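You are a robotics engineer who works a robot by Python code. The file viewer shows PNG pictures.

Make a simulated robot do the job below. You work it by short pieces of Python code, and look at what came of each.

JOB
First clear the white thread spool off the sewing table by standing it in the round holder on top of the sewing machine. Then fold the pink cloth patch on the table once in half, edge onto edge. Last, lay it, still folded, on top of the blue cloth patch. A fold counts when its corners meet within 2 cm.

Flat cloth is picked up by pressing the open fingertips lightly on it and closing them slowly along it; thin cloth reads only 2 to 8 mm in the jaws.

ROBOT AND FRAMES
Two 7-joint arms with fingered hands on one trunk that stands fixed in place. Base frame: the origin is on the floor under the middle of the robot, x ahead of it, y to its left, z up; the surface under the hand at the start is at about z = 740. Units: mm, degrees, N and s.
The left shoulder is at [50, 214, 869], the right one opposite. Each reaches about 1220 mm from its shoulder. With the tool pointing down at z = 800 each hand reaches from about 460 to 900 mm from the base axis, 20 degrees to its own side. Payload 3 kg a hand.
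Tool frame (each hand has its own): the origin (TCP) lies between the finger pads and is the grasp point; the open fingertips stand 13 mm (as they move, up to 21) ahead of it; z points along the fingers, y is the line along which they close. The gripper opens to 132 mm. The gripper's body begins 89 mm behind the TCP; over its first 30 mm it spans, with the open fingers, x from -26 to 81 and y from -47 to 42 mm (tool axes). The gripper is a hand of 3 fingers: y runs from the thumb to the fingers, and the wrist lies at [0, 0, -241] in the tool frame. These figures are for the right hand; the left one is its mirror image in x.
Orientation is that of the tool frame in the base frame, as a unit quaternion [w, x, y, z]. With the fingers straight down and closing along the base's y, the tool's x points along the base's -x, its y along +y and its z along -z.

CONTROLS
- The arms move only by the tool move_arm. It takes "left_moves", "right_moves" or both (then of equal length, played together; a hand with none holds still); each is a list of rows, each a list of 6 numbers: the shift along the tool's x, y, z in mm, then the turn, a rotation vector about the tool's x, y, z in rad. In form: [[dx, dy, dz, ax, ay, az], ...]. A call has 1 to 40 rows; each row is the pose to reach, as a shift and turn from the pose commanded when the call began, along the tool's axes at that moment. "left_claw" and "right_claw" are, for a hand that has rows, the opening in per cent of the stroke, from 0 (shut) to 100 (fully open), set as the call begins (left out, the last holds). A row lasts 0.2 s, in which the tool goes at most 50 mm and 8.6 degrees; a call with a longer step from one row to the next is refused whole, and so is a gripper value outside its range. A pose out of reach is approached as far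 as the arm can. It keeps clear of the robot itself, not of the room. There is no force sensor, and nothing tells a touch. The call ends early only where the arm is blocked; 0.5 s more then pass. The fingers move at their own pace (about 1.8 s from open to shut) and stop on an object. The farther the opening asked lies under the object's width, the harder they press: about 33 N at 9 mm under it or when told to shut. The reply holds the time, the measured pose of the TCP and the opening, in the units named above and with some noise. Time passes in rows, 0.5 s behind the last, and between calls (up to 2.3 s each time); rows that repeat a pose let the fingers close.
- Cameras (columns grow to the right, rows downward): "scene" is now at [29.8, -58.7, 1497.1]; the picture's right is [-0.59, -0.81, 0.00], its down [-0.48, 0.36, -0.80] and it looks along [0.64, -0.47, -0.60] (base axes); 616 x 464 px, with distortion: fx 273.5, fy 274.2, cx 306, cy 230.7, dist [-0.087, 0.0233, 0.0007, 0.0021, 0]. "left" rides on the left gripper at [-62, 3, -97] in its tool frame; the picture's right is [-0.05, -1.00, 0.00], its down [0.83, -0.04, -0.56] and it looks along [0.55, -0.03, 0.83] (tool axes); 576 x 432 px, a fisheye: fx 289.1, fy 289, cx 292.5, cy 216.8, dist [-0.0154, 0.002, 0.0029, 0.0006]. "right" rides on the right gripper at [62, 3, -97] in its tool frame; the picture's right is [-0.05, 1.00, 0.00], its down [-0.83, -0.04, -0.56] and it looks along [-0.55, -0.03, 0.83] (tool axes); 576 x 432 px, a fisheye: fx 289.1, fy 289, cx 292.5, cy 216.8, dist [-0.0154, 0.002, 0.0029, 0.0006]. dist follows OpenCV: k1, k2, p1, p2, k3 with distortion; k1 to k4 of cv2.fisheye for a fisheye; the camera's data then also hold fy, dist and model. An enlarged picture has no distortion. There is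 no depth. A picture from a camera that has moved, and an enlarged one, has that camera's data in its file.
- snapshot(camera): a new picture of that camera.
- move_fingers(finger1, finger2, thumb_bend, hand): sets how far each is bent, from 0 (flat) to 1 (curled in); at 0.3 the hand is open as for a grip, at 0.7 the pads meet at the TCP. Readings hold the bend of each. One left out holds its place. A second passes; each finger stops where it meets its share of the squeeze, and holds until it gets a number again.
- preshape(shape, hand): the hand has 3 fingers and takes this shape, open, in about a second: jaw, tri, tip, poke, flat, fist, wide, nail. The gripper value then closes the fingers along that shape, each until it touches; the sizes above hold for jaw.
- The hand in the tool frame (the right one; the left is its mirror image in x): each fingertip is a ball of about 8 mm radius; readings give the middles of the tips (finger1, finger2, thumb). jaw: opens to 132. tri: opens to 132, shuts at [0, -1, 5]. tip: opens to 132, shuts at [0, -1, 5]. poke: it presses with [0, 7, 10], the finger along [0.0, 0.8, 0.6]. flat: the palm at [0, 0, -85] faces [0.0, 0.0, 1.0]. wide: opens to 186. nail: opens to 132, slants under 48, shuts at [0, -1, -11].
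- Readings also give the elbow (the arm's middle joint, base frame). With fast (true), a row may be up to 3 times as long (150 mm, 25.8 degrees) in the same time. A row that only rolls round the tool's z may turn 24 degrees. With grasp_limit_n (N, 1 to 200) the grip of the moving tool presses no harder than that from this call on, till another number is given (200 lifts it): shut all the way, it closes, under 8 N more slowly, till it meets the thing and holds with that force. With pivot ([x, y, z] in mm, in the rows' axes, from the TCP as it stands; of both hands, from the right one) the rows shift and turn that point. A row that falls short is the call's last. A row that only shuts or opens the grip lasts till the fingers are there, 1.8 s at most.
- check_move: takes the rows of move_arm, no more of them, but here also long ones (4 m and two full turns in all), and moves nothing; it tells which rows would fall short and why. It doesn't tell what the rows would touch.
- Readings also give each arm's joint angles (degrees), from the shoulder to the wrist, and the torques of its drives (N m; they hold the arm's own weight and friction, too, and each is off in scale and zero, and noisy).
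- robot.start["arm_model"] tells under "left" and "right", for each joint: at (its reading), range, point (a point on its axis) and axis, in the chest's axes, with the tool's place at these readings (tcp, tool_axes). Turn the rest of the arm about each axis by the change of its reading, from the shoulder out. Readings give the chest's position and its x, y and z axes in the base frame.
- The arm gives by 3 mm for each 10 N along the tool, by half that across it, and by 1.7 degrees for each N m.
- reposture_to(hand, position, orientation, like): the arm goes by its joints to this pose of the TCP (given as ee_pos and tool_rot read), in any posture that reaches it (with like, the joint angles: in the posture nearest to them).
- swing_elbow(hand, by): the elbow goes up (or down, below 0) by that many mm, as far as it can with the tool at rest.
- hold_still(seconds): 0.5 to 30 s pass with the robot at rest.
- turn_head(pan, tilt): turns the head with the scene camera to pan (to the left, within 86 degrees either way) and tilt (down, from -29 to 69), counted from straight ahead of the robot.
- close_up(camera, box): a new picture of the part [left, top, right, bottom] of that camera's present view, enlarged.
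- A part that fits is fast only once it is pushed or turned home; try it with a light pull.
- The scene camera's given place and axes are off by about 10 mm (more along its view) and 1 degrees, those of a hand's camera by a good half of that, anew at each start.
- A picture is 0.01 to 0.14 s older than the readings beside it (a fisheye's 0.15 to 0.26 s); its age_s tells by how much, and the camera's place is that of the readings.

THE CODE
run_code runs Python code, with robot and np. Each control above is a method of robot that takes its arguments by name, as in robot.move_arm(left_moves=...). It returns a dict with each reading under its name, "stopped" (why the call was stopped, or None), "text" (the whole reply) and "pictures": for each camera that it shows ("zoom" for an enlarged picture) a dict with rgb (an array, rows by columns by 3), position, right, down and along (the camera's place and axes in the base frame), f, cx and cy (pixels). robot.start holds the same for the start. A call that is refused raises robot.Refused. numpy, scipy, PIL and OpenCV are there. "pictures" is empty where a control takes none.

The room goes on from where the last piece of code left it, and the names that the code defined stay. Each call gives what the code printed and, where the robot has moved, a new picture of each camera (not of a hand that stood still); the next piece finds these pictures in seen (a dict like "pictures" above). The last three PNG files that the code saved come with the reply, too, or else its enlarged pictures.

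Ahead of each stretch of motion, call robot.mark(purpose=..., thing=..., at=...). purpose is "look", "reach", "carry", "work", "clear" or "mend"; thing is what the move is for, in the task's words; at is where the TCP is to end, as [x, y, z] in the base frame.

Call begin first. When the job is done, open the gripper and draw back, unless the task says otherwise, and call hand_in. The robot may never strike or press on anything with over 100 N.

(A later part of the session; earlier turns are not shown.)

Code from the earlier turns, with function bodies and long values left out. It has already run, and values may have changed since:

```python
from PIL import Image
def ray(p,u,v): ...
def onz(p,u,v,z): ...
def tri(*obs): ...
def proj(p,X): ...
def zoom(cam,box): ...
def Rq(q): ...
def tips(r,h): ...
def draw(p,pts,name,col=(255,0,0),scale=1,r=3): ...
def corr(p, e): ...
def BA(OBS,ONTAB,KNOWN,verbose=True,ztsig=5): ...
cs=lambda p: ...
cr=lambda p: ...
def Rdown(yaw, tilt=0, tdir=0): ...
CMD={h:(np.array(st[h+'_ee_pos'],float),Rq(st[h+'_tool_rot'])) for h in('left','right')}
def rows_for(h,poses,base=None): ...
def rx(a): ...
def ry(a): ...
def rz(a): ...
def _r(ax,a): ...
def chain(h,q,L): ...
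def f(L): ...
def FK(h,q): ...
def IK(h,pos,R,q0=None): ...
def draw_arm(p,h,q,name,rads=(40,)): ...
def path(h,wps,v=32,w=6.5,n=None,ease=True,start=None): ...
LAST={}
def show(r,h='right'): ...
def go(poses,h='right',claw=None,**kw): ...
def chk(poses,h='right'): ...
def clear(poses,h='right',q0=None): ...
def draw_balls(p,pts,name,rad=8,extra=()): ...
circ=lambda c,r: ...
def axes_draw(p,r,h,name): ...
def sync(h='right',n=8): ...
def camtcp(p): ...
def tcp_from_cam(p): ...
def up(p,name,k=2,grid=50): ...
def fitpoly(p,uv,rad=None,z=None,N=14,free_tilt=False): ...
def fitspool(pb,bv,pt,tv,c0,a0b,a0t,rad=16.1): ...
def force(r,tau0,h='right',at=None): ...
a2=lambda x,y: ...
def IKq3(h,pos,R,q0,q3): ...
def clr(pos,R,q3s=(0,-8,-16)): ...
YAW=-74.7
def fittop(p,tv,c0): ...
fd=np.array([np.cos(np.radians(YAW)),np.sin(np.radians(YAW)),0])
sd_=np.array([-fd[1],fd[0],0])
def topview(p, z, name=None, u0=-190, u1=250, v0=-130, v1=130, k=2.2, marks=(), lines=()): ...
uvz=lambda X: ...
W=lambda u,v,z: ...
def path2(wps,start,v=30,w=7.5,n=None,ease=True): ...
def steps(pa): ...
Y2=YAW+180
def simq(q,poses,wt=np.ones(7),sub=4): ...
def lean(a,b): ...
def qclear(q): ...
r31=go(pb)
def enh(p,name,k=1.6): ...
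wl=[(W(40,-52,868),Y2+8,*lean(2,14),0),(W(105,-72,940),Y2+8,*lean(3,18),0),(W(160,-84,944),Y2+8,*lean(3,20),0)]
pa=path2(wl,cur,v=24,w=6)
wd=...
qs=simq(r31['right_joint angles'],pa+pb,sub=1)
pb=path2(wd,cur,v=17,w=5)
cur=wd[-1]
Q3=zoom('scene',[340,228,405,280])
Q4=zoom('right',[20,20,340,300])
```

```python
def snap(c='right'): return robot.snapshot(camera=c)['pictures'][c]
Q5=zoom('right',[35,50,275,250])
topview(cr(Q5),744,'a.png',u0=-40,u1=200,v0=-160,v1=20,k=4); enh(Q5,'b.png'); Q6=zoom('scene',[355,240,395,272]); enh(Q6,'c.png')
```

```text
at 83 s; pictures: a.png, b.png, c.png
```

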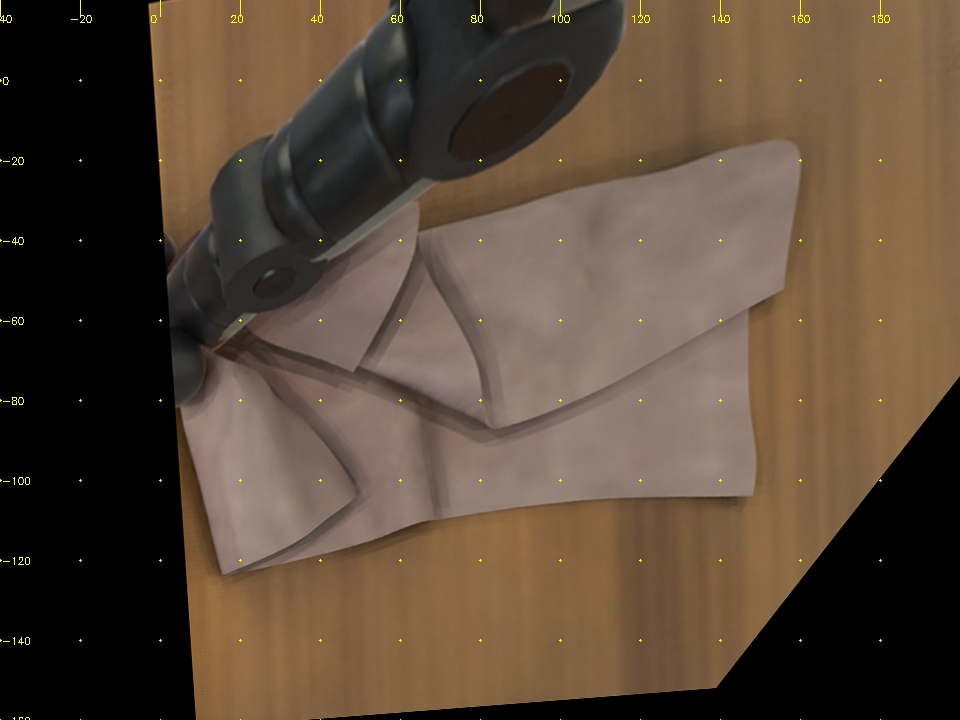

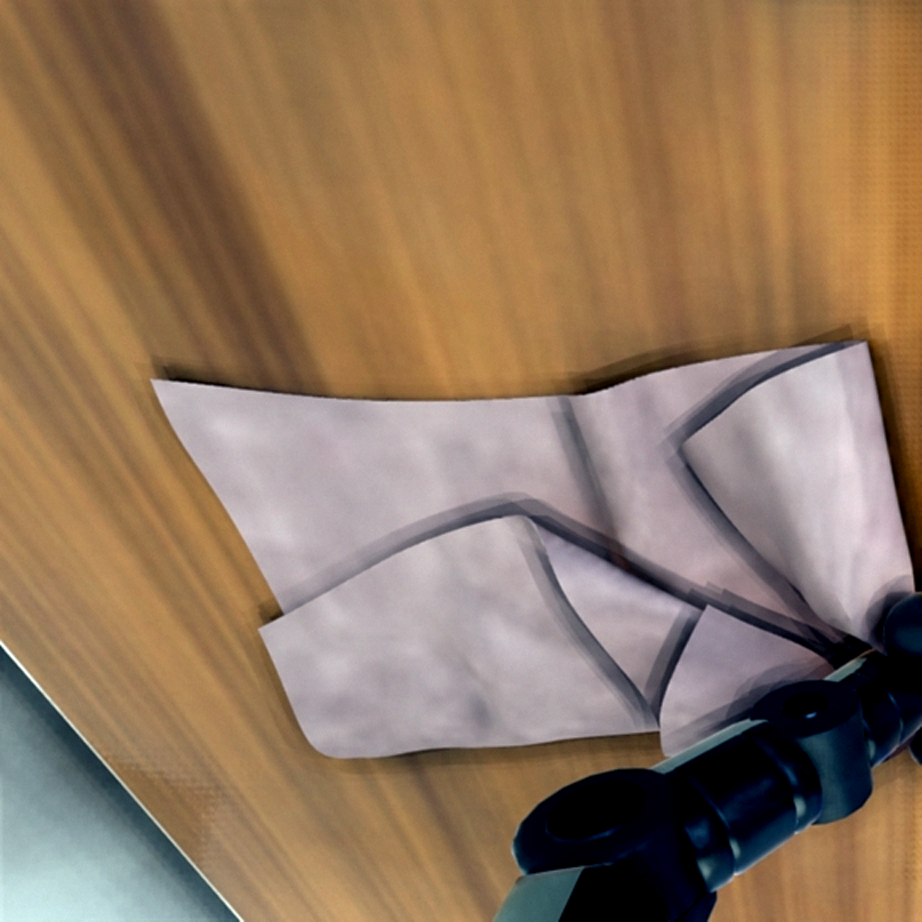

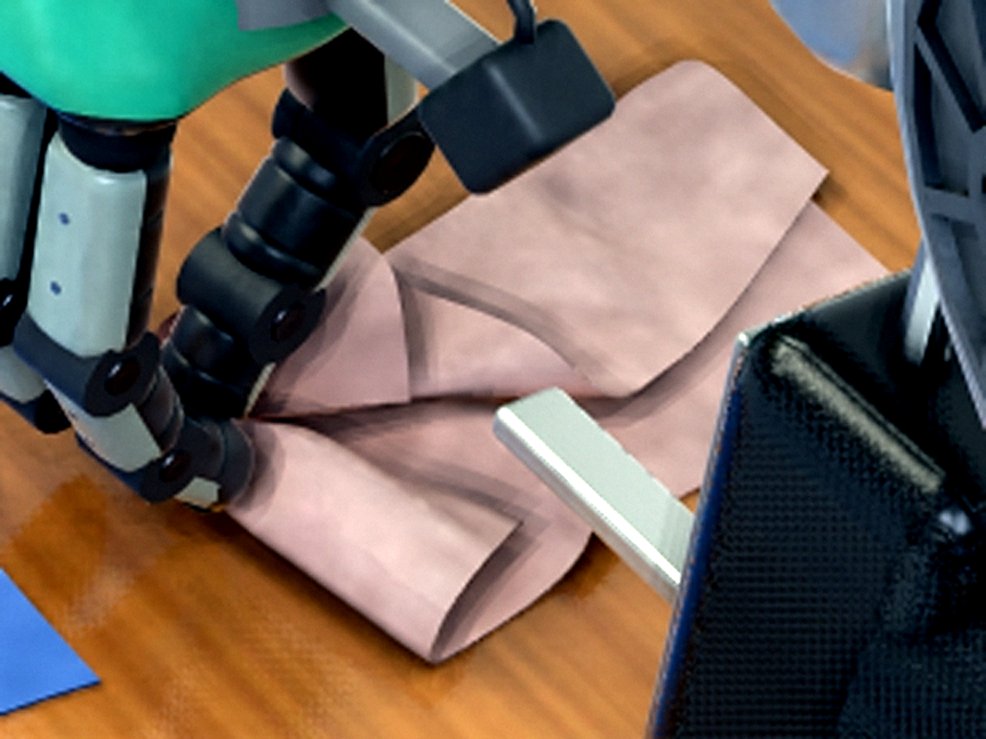

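```python
robot.mark(purpose='clear',thing='pink cloth patch',at=W(-6,-69,790).tolist())
wa=[(W(-5,-69,765),Y2+8,*lean(0,4),0),(W(-8,-69,792),Y2+6,*lean(0,4),0)]
pa=[CMD['right']]+path2(wa,cur,v=9,w=5); print(len(pa))
r34=go(pa,claw=18); cur=wa[-1]
Q5=zoom('right',[60,40,330,260])
```

```text
7
t 85.4 stopped None pos [783.3, -367.3, 793.9] cmd [ 783.3 -368.   792. ] rot err [-0.06, 0.21, 0.14]
 width 25.3 tips [[11.4, 20.3, 5.4], [-11.7, 20.5, 4.9], [0.4, -21.0, 4.1]] bend [0.63, 0.62, 0.62]
 tips base [[765.4, -353.0, 787.2], [786.8, -344.3, 787.5], [790.7, -387.2, 791.3]]
 q [31.9, 22.8, -15.2, 7.3, 6.9, 26.1, -115.8] tau [-0.49, -20.66, 2.88, -3.4, -0.24, -0.04, 0.05]
at 85 s; pictures: scene, right, 190_zoom.png
```

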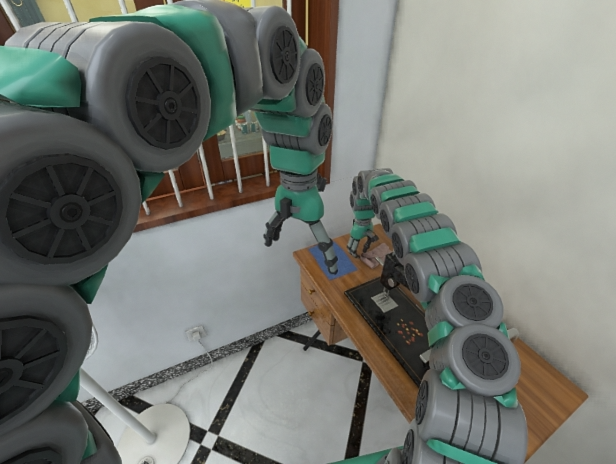

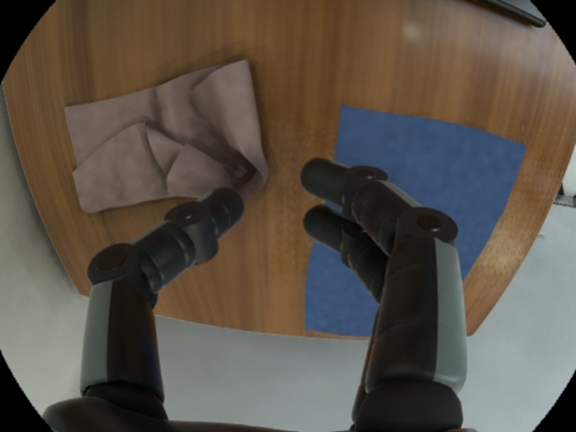

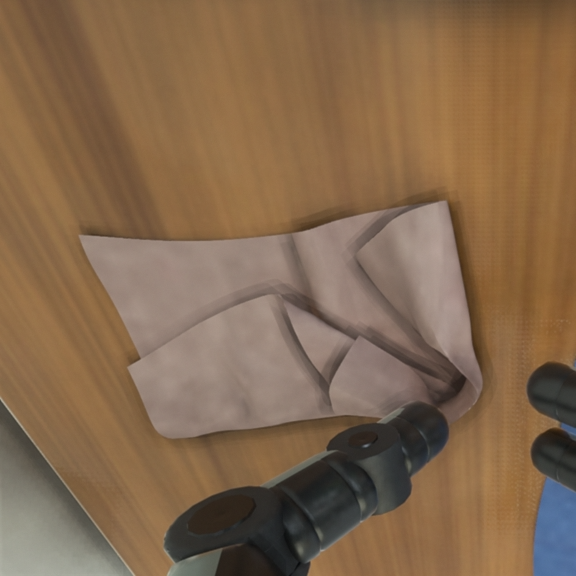

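```python
Y3=YAW+90
wa=[(W(25,-68,828),Y2-25,*lean(0,6),0),(W(78,-68,838),Y3+6,*lean(2,8),0)]
pa=path2(wa,cur,v=20,w=7.8); print(len(pa),steps(pa)); qs=simq(r34['right_joint angles'],pa,sub=1); print(qclear(qs[len(qs)//2]),qclear(qs[-1]),sep='\n')
robot.mark(purpose='mend',thing='pink cloth patch',at=wa[-1][0].tolist())
r35=go(pa); cur=wa[-1]
Q5=zoom('right',[170,0,400,230]); Q6=zoom('scene',[352,238,398,274])
topview(cr(Q5),746,'a.png',u0=-40,u1=200,v0=-160,v1=20,k=4); enh(Q5,'b.png'); enh(Q6,'c.png')
```

```text
14 (np.float64(12.77863306121689), np.float64(7.30154022868518))
q [25.2, 23.0, -8.5, 6.1, -0.0, 27.5, -68.1] mach 196 spool 194 wall 214 left 185
q [20.9, 23.3, -4.1, 5.8, -3.3, 27.0, -33.9] mach 198 spool 193 wall 185 left 181
t 88.5 stopped None pos [808.2, -450.6, 837.7] cmd [ 807.  -450.7  838. ] rot err [0.06, -0.13, -0.3]
 width 25.3 tips [[11.4, 20.3, 5.4], [-11.7, 20.5, 4.9], [0.4, -21.0, 4.1]] bend [0.63, 0.62, 0.62]
 tips base [[823.5, -433.4, 831.2], [831.8, -454.7, 835.0], [788.8, -458.3, 833.1]]
 q [20.5, 23.2, -3.9, 5.9, -3.4, 26.9, -33.8] tau [-1.15, -22.76, -0.2, -5.11, -0.13, 0.17, -0.01]
at 89 s; pictures: scene, right, a.png, b.png, c.png
```

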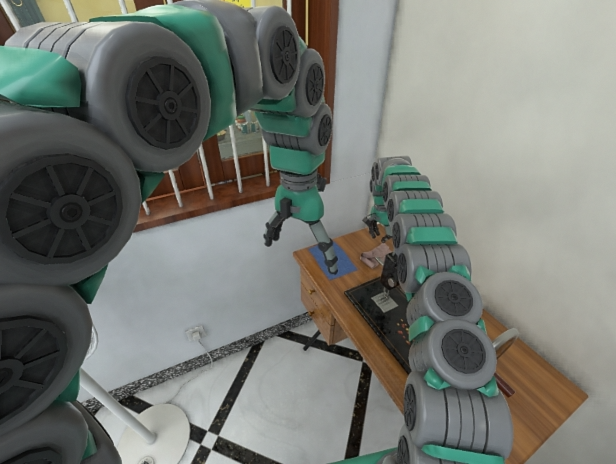

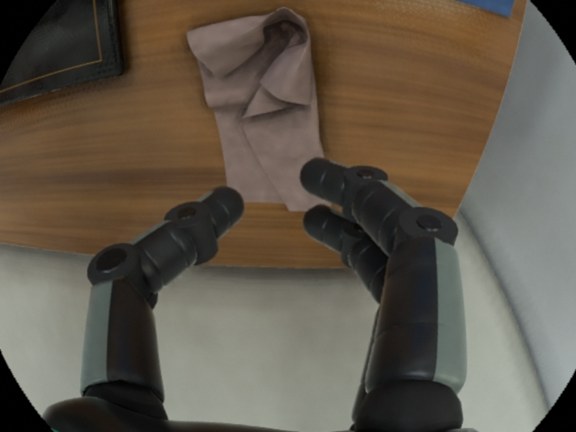

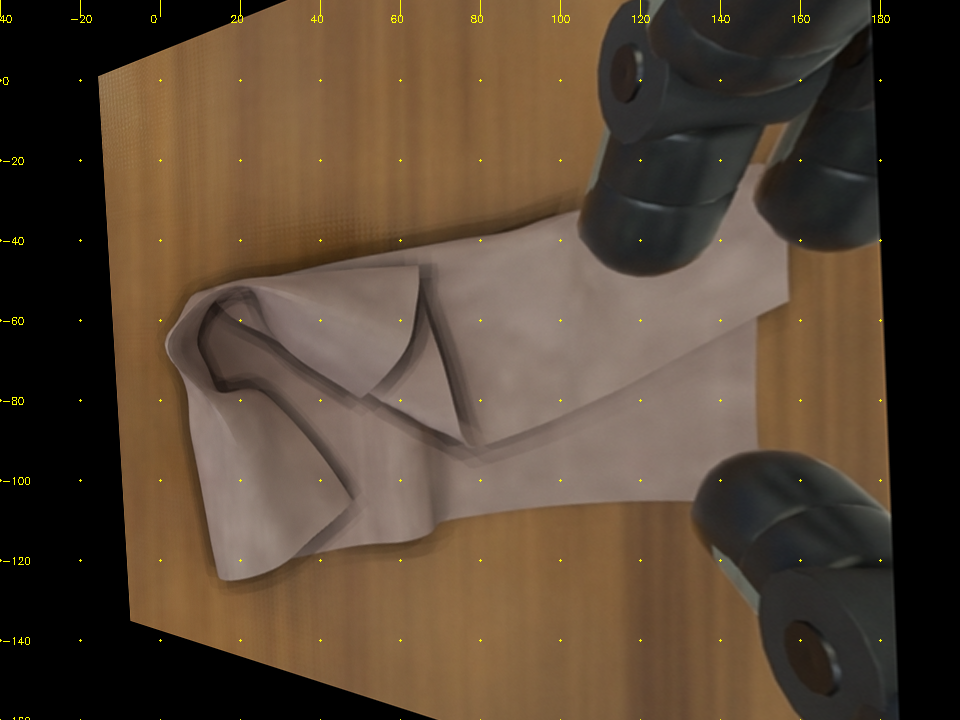

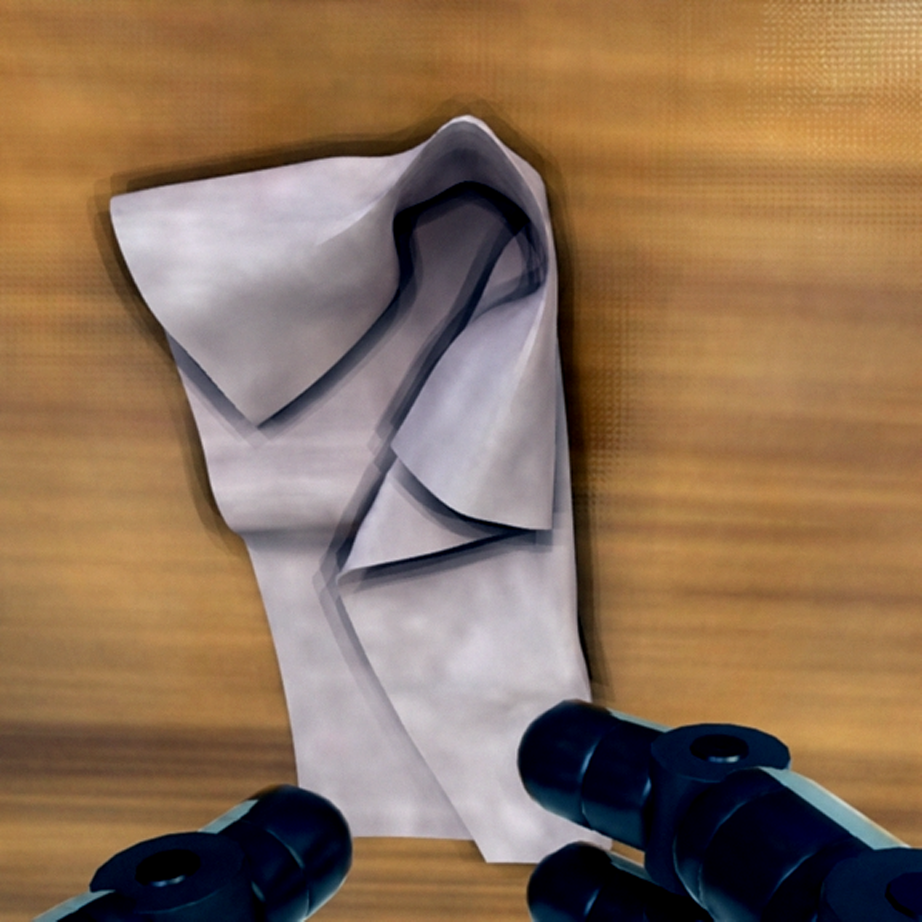

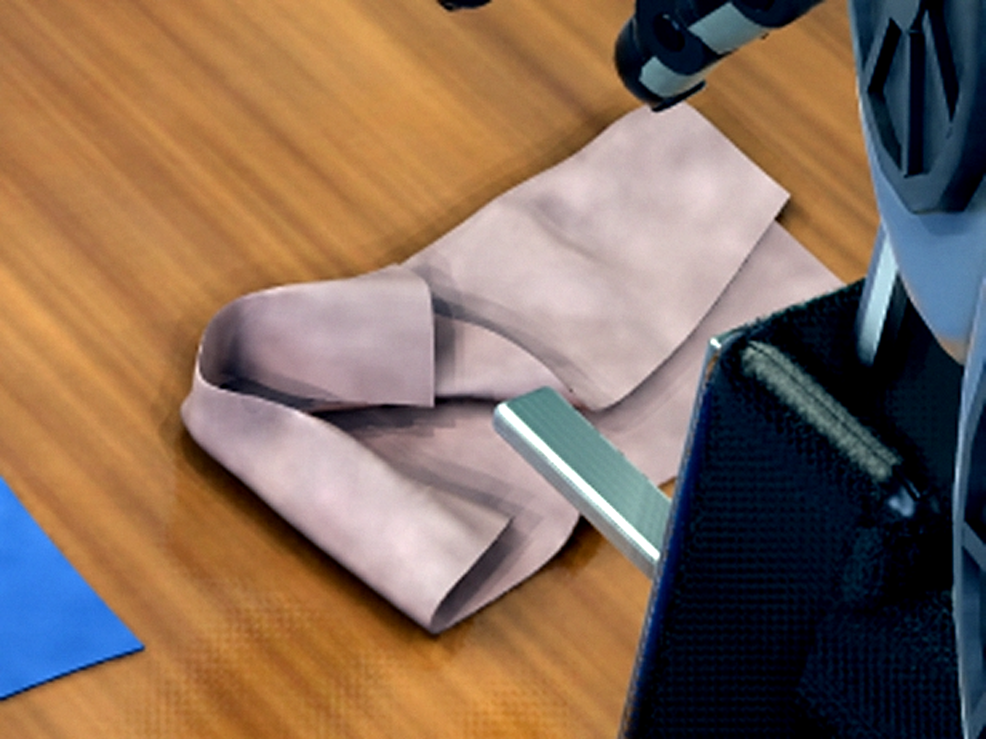

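```python
def tipmodel(w): return np.array([[12,w/2+8,5.6],[-12,w/2+8,5.0],[0,-w/2-9,3.9]])
def spread_pose(thumb_uv,ang,w,zt_,zf,b):
    """thumb tip centre at (u,v,zt_), fingers toward ang (deg from +u to +v), lower finger's centre at zf; b = lean about the closing axis (toward tool -x if >0)"""
    yaw=YAW+ang; R0_=Rdown(yaw,abs(b),yaw-90 if b>0 else yaw+90); T=tipmodel(w)
    al=0
    for _ in range(20):
        R=R0_@rx(al); Z=(T@R.T)[:,2]; al-=np.degrees(((zf-zt_)-(Z[:2].min()-Z[2]))/(w+17))
    R=R0_@rx(al); return W(*thumb_uv,zt_)-R@T[2],R
q=r35['right_joint angles']
sp0=spread_pose((124,-94),102,4,748.3,749.8,11)
pre=(sp0[0]+[0,0,8],sp0[1])
pa=path('right',[(sp0[0]+[0,0,35],sp0[1]),pre],v=20,w=5)
ps=[spread_pose((124,-94),102,w,748.3,749.8-w/105*1.3,11) for w in (4,20,40,60,80,105)]
qs=simq(q,pa+ps,sub=2)
for (p,R),qq,w in zip(ps,qs[len(pa):],(4,20,40,60,80,105)): print(w,uvz(p),[uvz(p+R@t).round(0).tolist() for t in tipmodel(w)],qclear(qq))
```

```text
4 [120.8 -84.9 754.8] [[107.0, -76.0, 750.0], [130.0, -72.0, 755.0], [124.0, -94.0, 748.0]] q [21.8, 21.7, 0.5, 13.4, 6.2, 14.5, -55.3] mach 144 spool 189 wall 141 left 203
20 [119.  -76.4 754.8] [[104.0, -61.0, 750.0], [127.0, -56.0, 755.0], [124.0, -94.0, 748.0]] q [22.8, 23.2, -2.4, 10.4, -0.1, 18.4, -46.1] mach 148 spool 177 wall 148 left 197
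40 [116.9 -66.3 754.6] [[100.0, -41.0, 749.0], [123.0, -36.0, 754.0], [124.0, -94.0, 748.0]] q [22.5, 24.5, -3.2, 8.1, -2.9, 21.0, -42.8] mach 142 spool 165 wall 152 left 193
60 [114.8 -56.4 754.5] [[96.0, -21.0, 749.0], [119.0, -16.0, 754.0], [124.0, -94.0, 748.0]] q [22.1, 25.5, -3.6, 6.3, -4.3, 22.8, -41.3] mach 134 spool 156 wall 155 left 192
80 [112.7 -46.5 754.4] [[92.0, -2.0, 749.0], [115.0, 3.0, 754.0], [124.0, -94.0, 748.0]] q [21.6, 26.5, -3.8, 4.5, -5.3, 24.3, -40.5] mach 124 spool 147 wall 157 left 192
105 [110.1 -34.3 754.2] [[87.0, 23.0, 748.0], [110.0, 28.0, 754.0], [124.0, -94.0, 748.0]] q [21.1, 27.9, -4.0, 2.2, -6.3, 26.3, -39.9] mach 108 spool 137 wall 160 left 194
at 89 s; pictures: none, as the robot has not moved
```

```python
robot.mark(purpose='mend',thing='pink cloth patch',at=sp0[0].tolist())
r36=go(pa,claw=3); tauB=np.array(r36['right_joint torques'])
r37=go([(sp0[0]+[0,0,dz],sp0[1]) for dz in (4,1.5,0)])
print('force',force(r37,tauB,at=[0,0,12])[0],[uvz(t).round(1).tolist() for t in tips(r37,'right')])
Q5=zoom('right',[150,40,420,300])
```

```text
t 90.4 stopped None pos [801.7, -493.2, 762.0] cmd [ 802.  -496.4  762.8] rot err [0.19, 0.08, 0.07]
 width 3.7 tips [[12.6, 10.3, 4.9], [-11.8, 9.9, 4.4], [0.0, -10.6, 3.8]] bend [0.69, 0.69, 0.69]
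 tips base [[806.2, -477.4, 757.6], [816.7, -498.8, 762.6], [794.1, -498.5, 755.7]]
 q [21.4, 21.4, 0.8, 13.6, 6.2, 14.6, -55.6] tau [-0.06, -22.4, -0.05, -3.48, 0.04, -0.16, 0.02]
t 91.4 stopped None pos [802.2, -495.8, 757.6] cmd [ 802.  -496.4  754.8] rot err [0.19, 0.08, 0.07]
 width 3.8 tips [[12.6, 10.3, 4.9], [-11.8, 9.9, 4.4], [0.4, -9.2, 3.1]] bend [0.69, 0.69, 0.69]
 tips base [[806.7, -480.0, 753.2], [817.2, -501.4, 758.2], [795.3, -500.1, 752.2]]
 q [21.4, 21.6, 0.8, 13.4, 6.2, 14.5, -55.7] tau [-0.38, -12.77, 0.1, 0.75, 0.02, -0.28, 0.03]
force [-2.1  0.6  4.9] [[106.2, -76.1, 753.2], [129.7, -71.6, 758.2], [122.5, -92.3, 752.2]]
at 91 s; pictures: scene, right, 198_zoom.png
```

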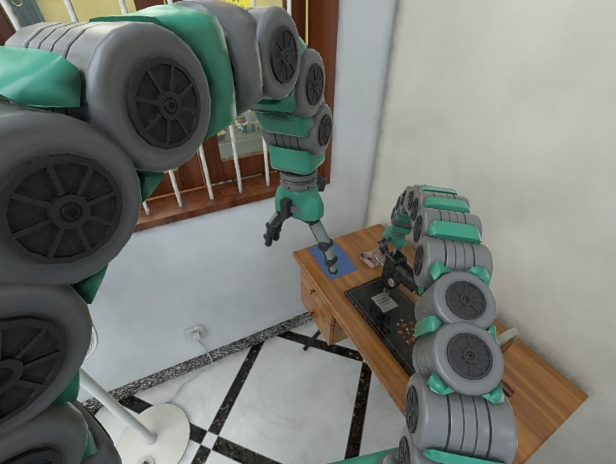

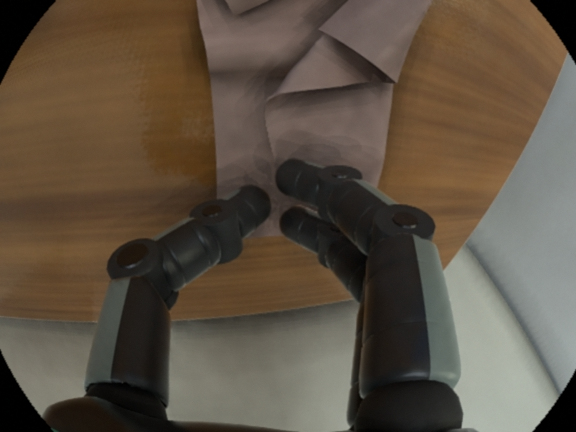

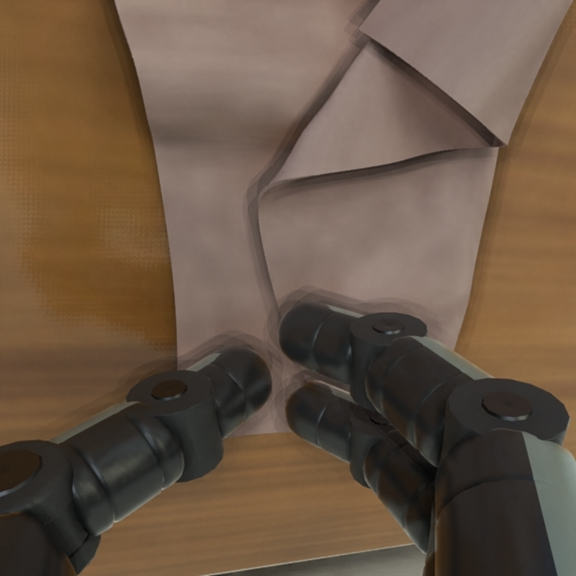

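```python
SP=lambda w:spread_pose((124,-94),102,w,748.3,750.3-w/105*1.5,11)
r38=go([SP(w) for w in (18,32,42)],claw=32)
print('force',force(r38,tauB,at=[0,0,12])[0],[uvz(t).round(1).tolist() for t in tips(r38,'right')])
Q5=zoom('right',[130,0,450,300])
```

```text
t 92.6 stopped None pos [818.7, -488.1, 755.8] cmd [ 819.7 -487.2  754.8] rot err [0.01, 0.09, -0.18]
 width 30.4 tips [[11.9, 12.4, 1.2], [-11.8, 13.1, 1.1], [0.0, -15.6, -0.9]] bend [0.68, 0.69, 0.61]
 tips base [[824.5, -472.0, 753.5], [835.7, -492.4, 758.1], [804.8, -495.3, 755.3]]
 q [21.9, 24.4, -2.7, 8.1, -2.8, 20.9, -43.3] tau [-0.44, -23.36, 0.66, -4.59, -0.1, 0.08, -0.03]
force [ 0.5  0.2 -0.8] [[103.2, -56.8, 753.5], [125.8, -51.3, 758.1], [120.5, -81.8, 755.3]]
at 93 s; pictures: scene, right, 201_zoom.png
```

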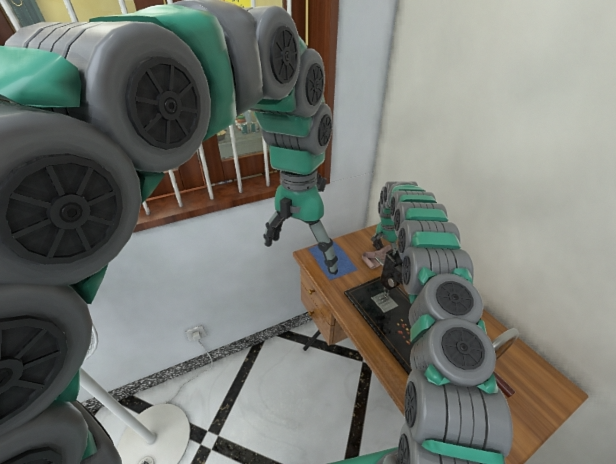

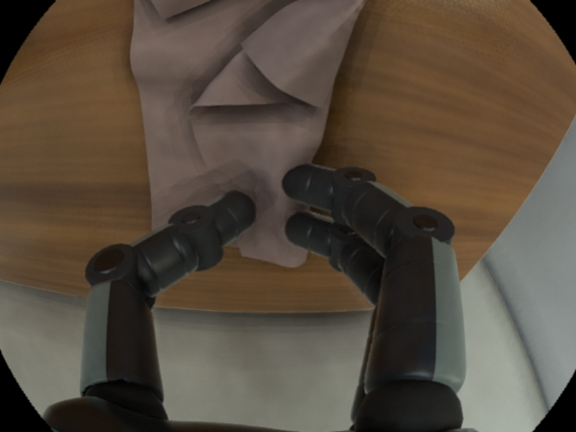

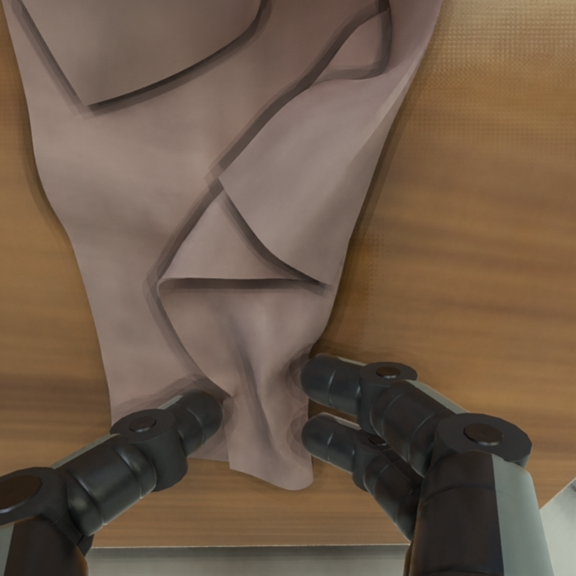

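```python
print(r38['text'])
r39=robot.hold_still(seconds=0.5); LAST['r']=r39; show(r39)
print('force',force(r39,tauB,at=[0,0,12])[0],[uvz(t).round(1).tolist() for t in tips(r39,'right')])
Q5=zoom('right',[190,120,370,290]); Q6=zoom('scene',[352,222,402,272]); Q7=zoom('right',[110,0,400,290])
topview(cr(Q7),746,'a.png',u0=-0,u1=200,v0=-140,v1=20,k=4); enh(Q5,'b.png'); enh(Q6,'c.png')
```

```text
clock: 92.6
left_ee_pos: [428.7, -76.8, 1146.1]
left_tool_rot: [0.001, 0.393, 0.92, -0.001]
left_grip_width: 131.8
left_shape: jaw
left_bend: [0.3, 0.3, 0.3]
left_fingertips: [[-12.2, 74.1, 5.0], [11.2, 74.1, 4.9], [-0.5, -74.8, 3.9]]
left_joint angles: [-35.7, 4.1, -1.1, 18.1, 2.1, 31.8, 80.1]
left_joint torques: [0.32, -14.91, 0.75, -3.93, 0.03, -0.09, 0.02]
left_elbow: [229.7, 67.8, 1471.6]
right_ee_pos: [818.7, -488.1, 755.8]
right_tool_rot: [0.105, 0.515, 0.851, -0.011]
right_grip_width: 30.4
right_shape: jaw
right_bend: [0.68, 0.69, 0.61]
right_fingertips: [[11.9, 12.4, 1.2], [-11.8, 13.1, 1.1], [0.0, -15.6, -0.9]]
right_joint angles: [21.9, 24.4, -2.7, 8.1, -2.8, 20.9, -43.3]
right_joint torques: [-0.44, -23.36, 0.66, -4.59, -0.1, 0.08, -0.03]
right_elbow: [556.3, -381.8, 1140.8]
right joints allow a turn about the tool's z of: [230.0, -130.0]
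chest position: [-0.3, 0.1, 953.8]
chest axes: [[1.0, 0.0, 0.0], [0.0, 1.0, 0.0], [0.0, 0.0, 1.0]]
head pan, tilt: [-9.9, 36.8]
t 93.4 stopped None pos [820.8, -487.2, 758.2] cmd [ 819.7 -487.2  754.8] rot err [0.01, 0.09, -0.18]
 width 42.2 tips [[11.3, 29.1, 4.8], [-12.5, 29.4, 5.0], [0.0, -28.5, 3.8]] bend [0.57, 0.57, 0.57]
 tips base [[842.1, -464.3, 754.0], [853.1, -484.9, 758.3], [796.4, -501.1, 751.9]]
 q [21.9, 24.4, -2.7, 8.1, -2.9, 21.0, -43.3] tau [0.4, -14.15, 1.29, 3.29, -0.37, 1.47, 0.09]
force [1.  1.1 3.4] [[100.4, -37.7, 754.0], [123.2, -32.6, 758.3], [123.8, -91.5, 751.9]]
at 94 s; pictures: scene, right, a.png, b.png, c.png
```

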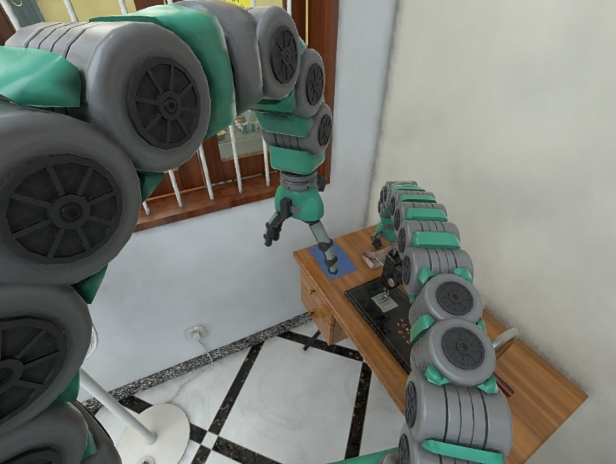

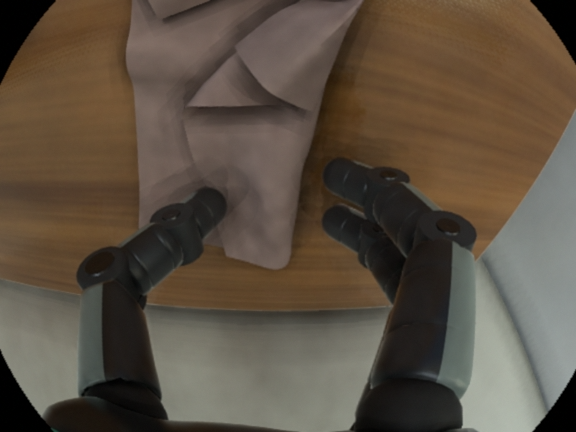

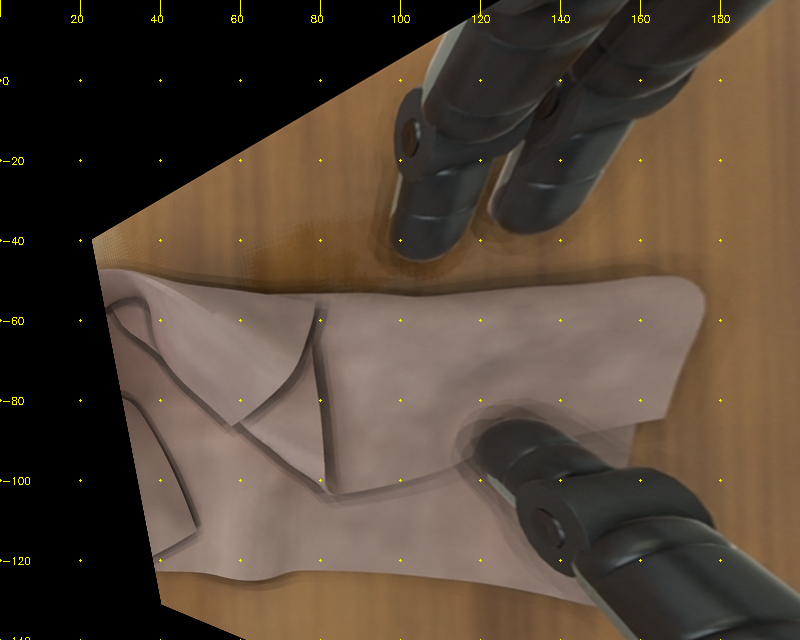

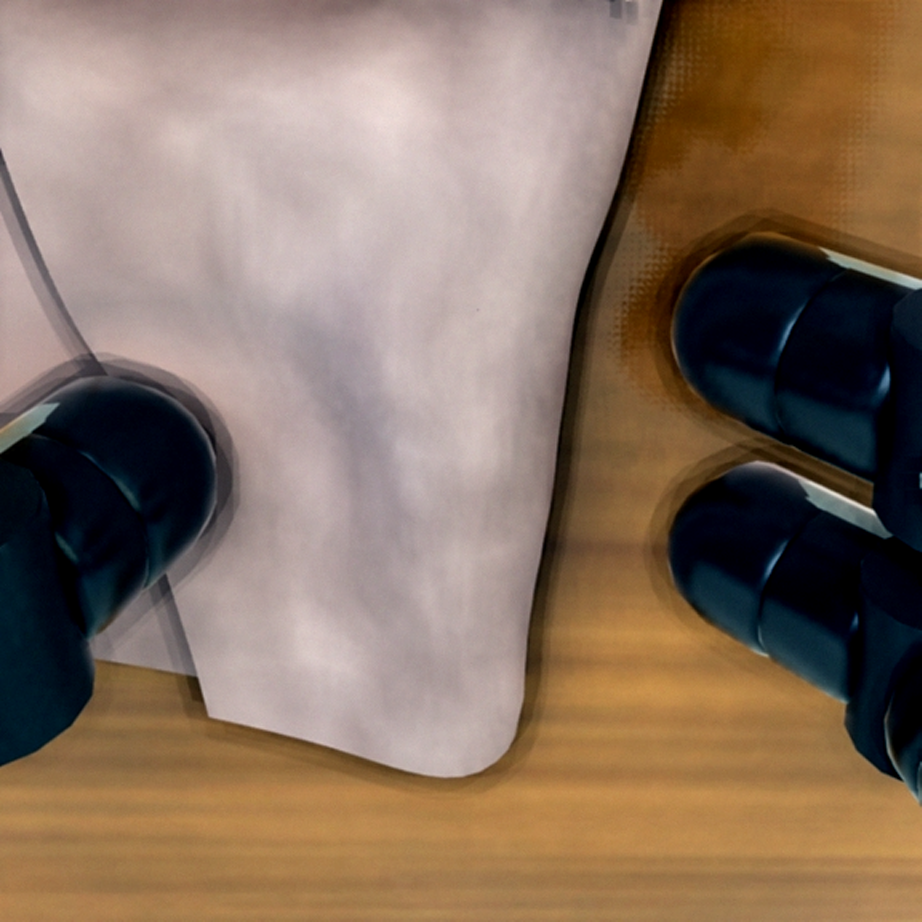

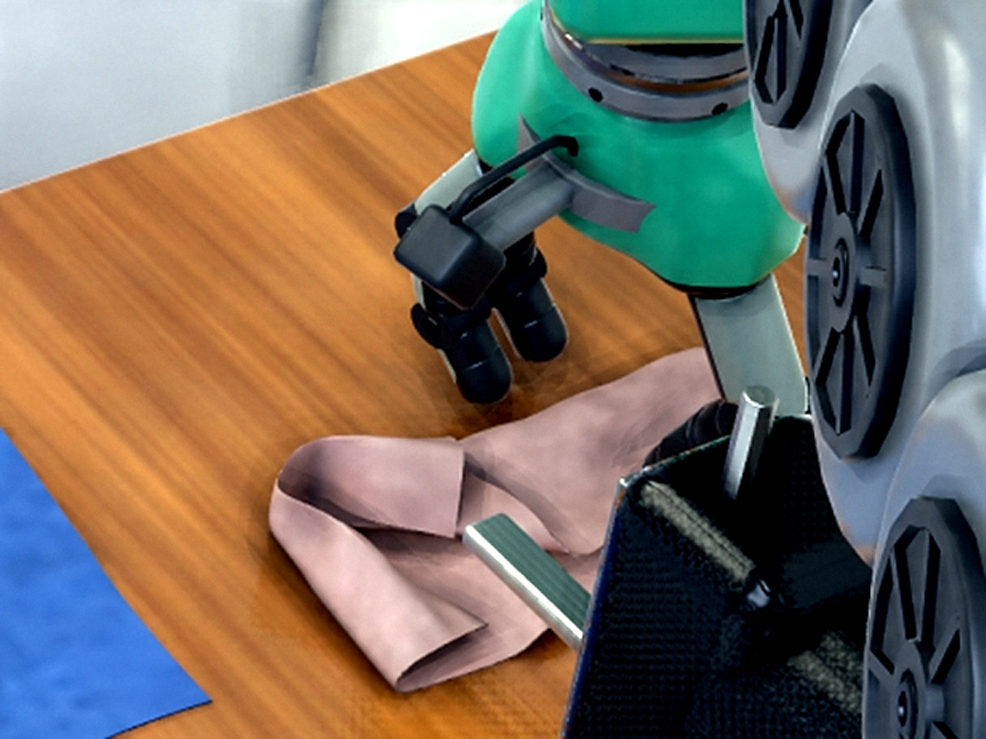

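```python
TH=np.array([0,-29.5,3.9])
def tip_pose(uvzp,yaw,a,b,tip):
    R=Rdown(yaw,*lean(a,b)); return W(*uvzp)-R@np.array(tip),R
Rn=CMD['right'][1]; zt_=Rn[:,2]; print('lean now',np.degrees(np.arcsin(zt_@sd_)),np.degrees(np.arcsin(zt_@fd)),'yaw',np.degrees(np.arctan2(Rn[1,1],Rn[0,1]))-YAW,uvz(CMD['right'][0]+Rn@TH))
th0=uvz(CMD['right'][0]+Rn@TH)
def sweep(s): return tip_pose((th0[0]-0.09*s,th0[1]+s,th0[2]+0.3),YAW+102,6+s*0.16,10,TH)
ps=[sweep(s) for s in (6,15,25,40,55,70,85,95)]
for (p,R),qq in zip(ps,simq(r39['right_joint angles'],ps,sub=2)): print(uvz(p),qclear(qq))
robot.mark(purpose='mend',thing='pink cloth patch',at=ps[-1][0].tolist())
r40=go([sweep(s) for s in (4,11,19,25)])
print('force',force(r40,tauB,at=[0,-29,12])[0],[uvz(t).round(1).tolist() for t in tips(r40,'right')])
Q5=zoom('right',[150,100,370,310]); Q7=zoom('right',[70,0,400,300])
topview(cr(Q7),746,'a.png',u0=-0,u1=200,v0=-140,v1=20,k=4); enh(Q5,'b.png')
```

```text
lean now 7.4627045282432425 9.59195349758778 yaw 103.01438196820749 [123.9 -93.5 748.3]
[116.3 -59.3 754.9] q [21.6, 25.0, -2.9, 7.3, -3.8, 21.6, -41.8] mach 139 spool 162 wall 153 left 191
[115.5 -50.5 755.6] q [21.4, 25.0, -2.9, 7.2, -3.1, 21.3, -41.9] mach 137 spool 161 wall 154 left 190
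[114.5 -40.7 756.4] q [21.3, 25.1, -2.8, 7.1, -2.2, 20.8, -42.1] mach 136 spool 160 wall 155 left 190
[113.  -26.  757.5] q [21.1, 25.3, -2.8, 6.9, -1.0, 20.2, -42.4] mach 133 spool 159 wall 156 left 189
[111.6 -11.5 758.6] q [20.9, 25.5, -2.7, 6.7, 0.3, 19.6, -42.8] mach 130 spool 157 wall 157 left 189
[110.1   3.1 759.8] q [20.8, 25.7, -2.7, 6.5, 1.6, 19.0, -43.1] mach 126 spool 155 wall 159 left 189
[108.7  17.6 760.8] q [20.7, 26.0, -2.8, 6.2, 2.9, 18.3, -43.5] mach 122 spool 153 wall 160 left 189
[107.7  27.2 761.6] q [20.6, 26.2, -2.8, 6.1, 3.8, 17.9, -43.8] mach 119 spool 151 wall 161 left 189
t 94.9 stopped None pos [840.8, -479.2, 757.0] cmd [ 843.  -478.7  756.4] rot err [-0.35, 0.63, -0.12]
 width 42.2 tips [[11.3, 29.1, 4.8], [-12.5, 29.4, 5.0], [-0.7, -30.0, 3.7]] bend [0.57, 0.57, 0.57]
 tips base [[862.3, -456.4, 753.5], [873.0, -477.1, 758.3], [815.6, -494.3, 749.9]]
 q [21.2, 25.2, -2.9, 6.9, -2.8, 21.2, -41.7] tau [-1.38, -13.48, -1.09, -0.42, 0.51, 0.16, 0.02]
force [-1.  -0.9  3.6] [[98.1, -16.1, 753.5], [120.9, -11.3, 758.3], [122.3, -71.2, 749.9]]
at 95 s; pictures: scene, right, a.png, b.png
```

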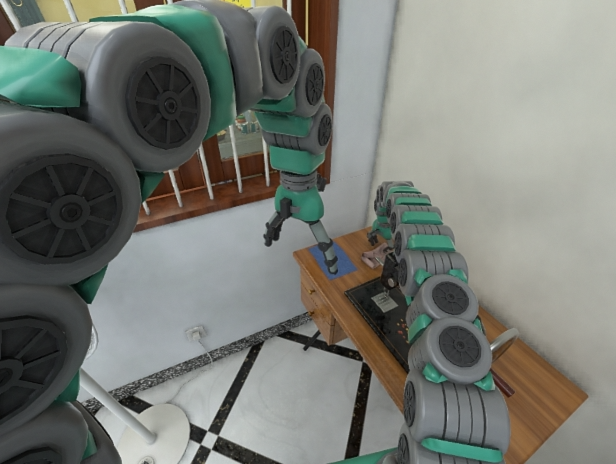

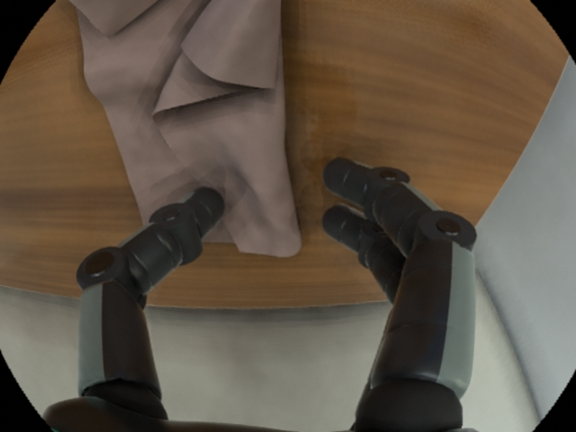

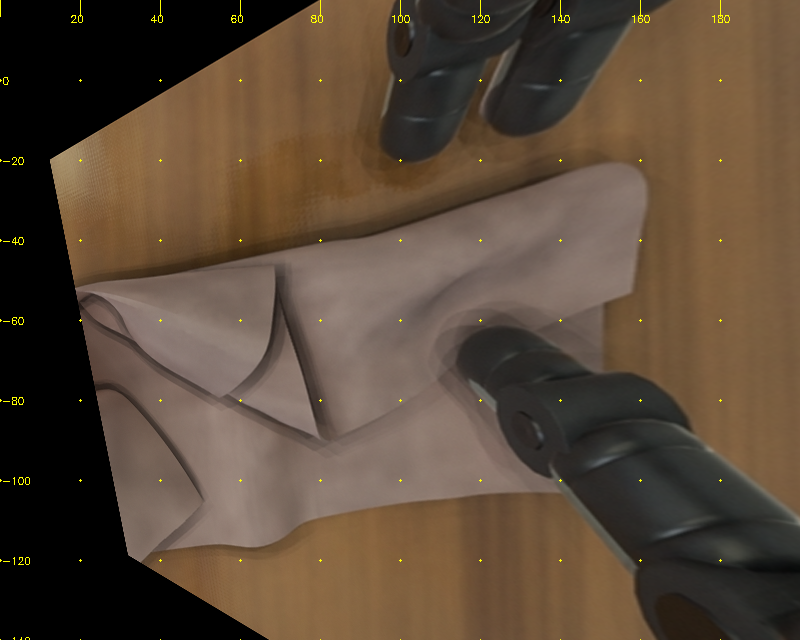

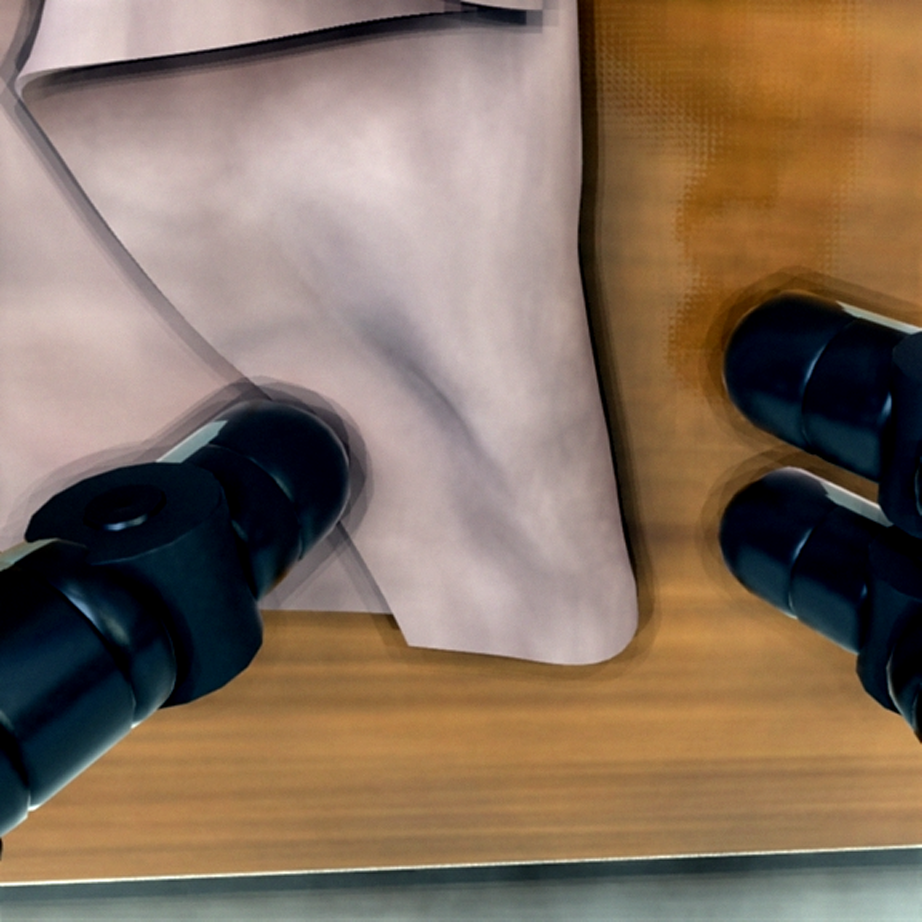

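```python
TH2=tipmodel(18)[2]
def tp2(uvzp,yaw,a,b,tip):
    p,R=tip_pose(uvzp,yaw,a,b,tip); return (p,yaw,*lean(a,b),0)
cur=(CMD['right'][0],YAW+102,*lean(10,10),0)
wa=[(CMD['right'][0]+[0,0,22],YAW+98,*lean(11,11),0),(W(140,-48,800),YAW+50,*lean(14,14),0),tp2((160,-49,772),YAW,17,16,TH2)]
pa=path2(wa,cur,v=18,w=7.8); print(len(pa),steps(pa)); qs=simq(r40['right_joint angles'],pa,sub=1)
fut=[tip_pose(x,YAW,a,b,TH2) for x,a,b in [((160,-49,749),17,16),((176,-20,749),22,18),((170,5,749),25,18),((152,27,749),27,18)]]
print(qclear(qs[len(qs)//2]),qclear(qs[-1]),*[qclear(x) for x in simq(qs[-1],fut,sub=3)],sep='\n')
print([[uvz(p+R@t).round(0).tolist() for t in tipmodel(18)] for p,R in fut])
```

```text
16 (np.float64(14.578302835498903), np.float64(7.527886937899229))
q [14.2, 22.9, 3.5, 9.4, -6.7, 18.0, 10.3] mach 168 spool 193 wall 140 left 175
q [7.6, 23.9, 9.8, 8.6, -8.1, 16.6, 51.0] mach 146 spool 177 wall 111 left 161
q [7.6, 24.5, 9.9, 8.7, -7.5, 15.8, 50.8] mach 130 spool 169 wall 111 left 160
q [8.0, 25.5, 9.7, 7.7, -3.6, 14.5, 48.7] mach 117 spool 158 wall 101 left 162
q [7.9, 26.2, 9.1, 7.1, -0.5, 14.0, 48.1] mach 108 spool 156 wall 106 left 161
q [6.9, 26.3, 8.7, 7.1, 0.4, 13.3, 49.5] mach 102 spool 163 wall 124 left 156
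[[[194.0, -38.0, 760.0], [194.0, -62.0, 754.0], [160.0, -49.0, 749.0]], [[209.0, -10.0, 762.0], [210.0, -33.0, 754.0], [176.0, -20.0, 749.0]], [[203.0, 14.0, 763.0], [204.0, -8.0, 754.0], [170.0, 5.0, 749.0]], [[185.0, 36.0, 763.0], [187.0, 14.0, 753.0], [152.0, 27.0, 749.0]]]
at 95 s; pictures: none, as the robot has not moved
```

```python
TH2=tipmodel(10)[2]
wa[-1]=tp2((159,-49,770),YAW,17,18,TH2)
pa=path2(wa,cur,v=18,w=7.8)
robot.mark(purpose='mend',thing='pink cloth patch',at=wa[-1][0].tolist())
r41=go(pa[:3]); r41=go(pa[3:],claw=8); cur=wa[-1]
print([uvz(t).round(1).tolist() for t in tips(r41,'right')])
Q5=zoom('right',[170,110,350,290]); Q7=zoom('right',[0,60,400,380])
topview(cr(Q7),742,'a.png',u0=-0,u1=200,v0=-140,v1=20,k=4); enh(Q5,'b.png')
```

```text
t 96.1 stopped None pos [842.1, -478.5, 785.7] cmd [ 842.9 -480.5  786.1] rot err [-0.02, 0.17, 0.18]
 width 42.4 tips [[11.3, 29.1, 4.8], [-12.5, 29.4, 5.0], [-0.7, -30.0, 3.7]] bend [0.57, 0.57, 0.57]
 tips base [[867.5, -459.8, 784.4], [874.0, -482.1, 789.2], [815.2, -488.7, 776.5]]
 q [19.4, 23.6, -1.6, 8.5, -3.1, 19.7, -31.7] tau [-0.36, -22.55, -0.31, -3.15, -0.15, -0.48, -0.02]
t 99.2 stopped None pos [848.2, -536.1, 777.6] cmd [ 848.2 -536.   777.8] rot err [0.08, -0.01, 0.13]
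 width 11.1 tips [[12.3, 13.3, 4.4], [-12.2, 13.8, 5.3], [0.5, -14.3, 3.4]] bend [0.67, 0.67, 0.67]
 tips base [[863.7, -545.7, 781.2], [841.9, -553.7, 773.5], [846.9, -523.4, 770.3]]
 q [7.3, 23.3, 9.6, 10.0, -11.7, 15.0, 54.4] tau [-0.83, -22.17, -1.86, -8.8, -0.03, 0.51, -0.05]
[[184.7, -38.3, 781.2], [186.6, -61.5, 773.5], [158.7, -48.7, 770.3]]
at 99 s; pictures: scene, right, a.png, b.png
```

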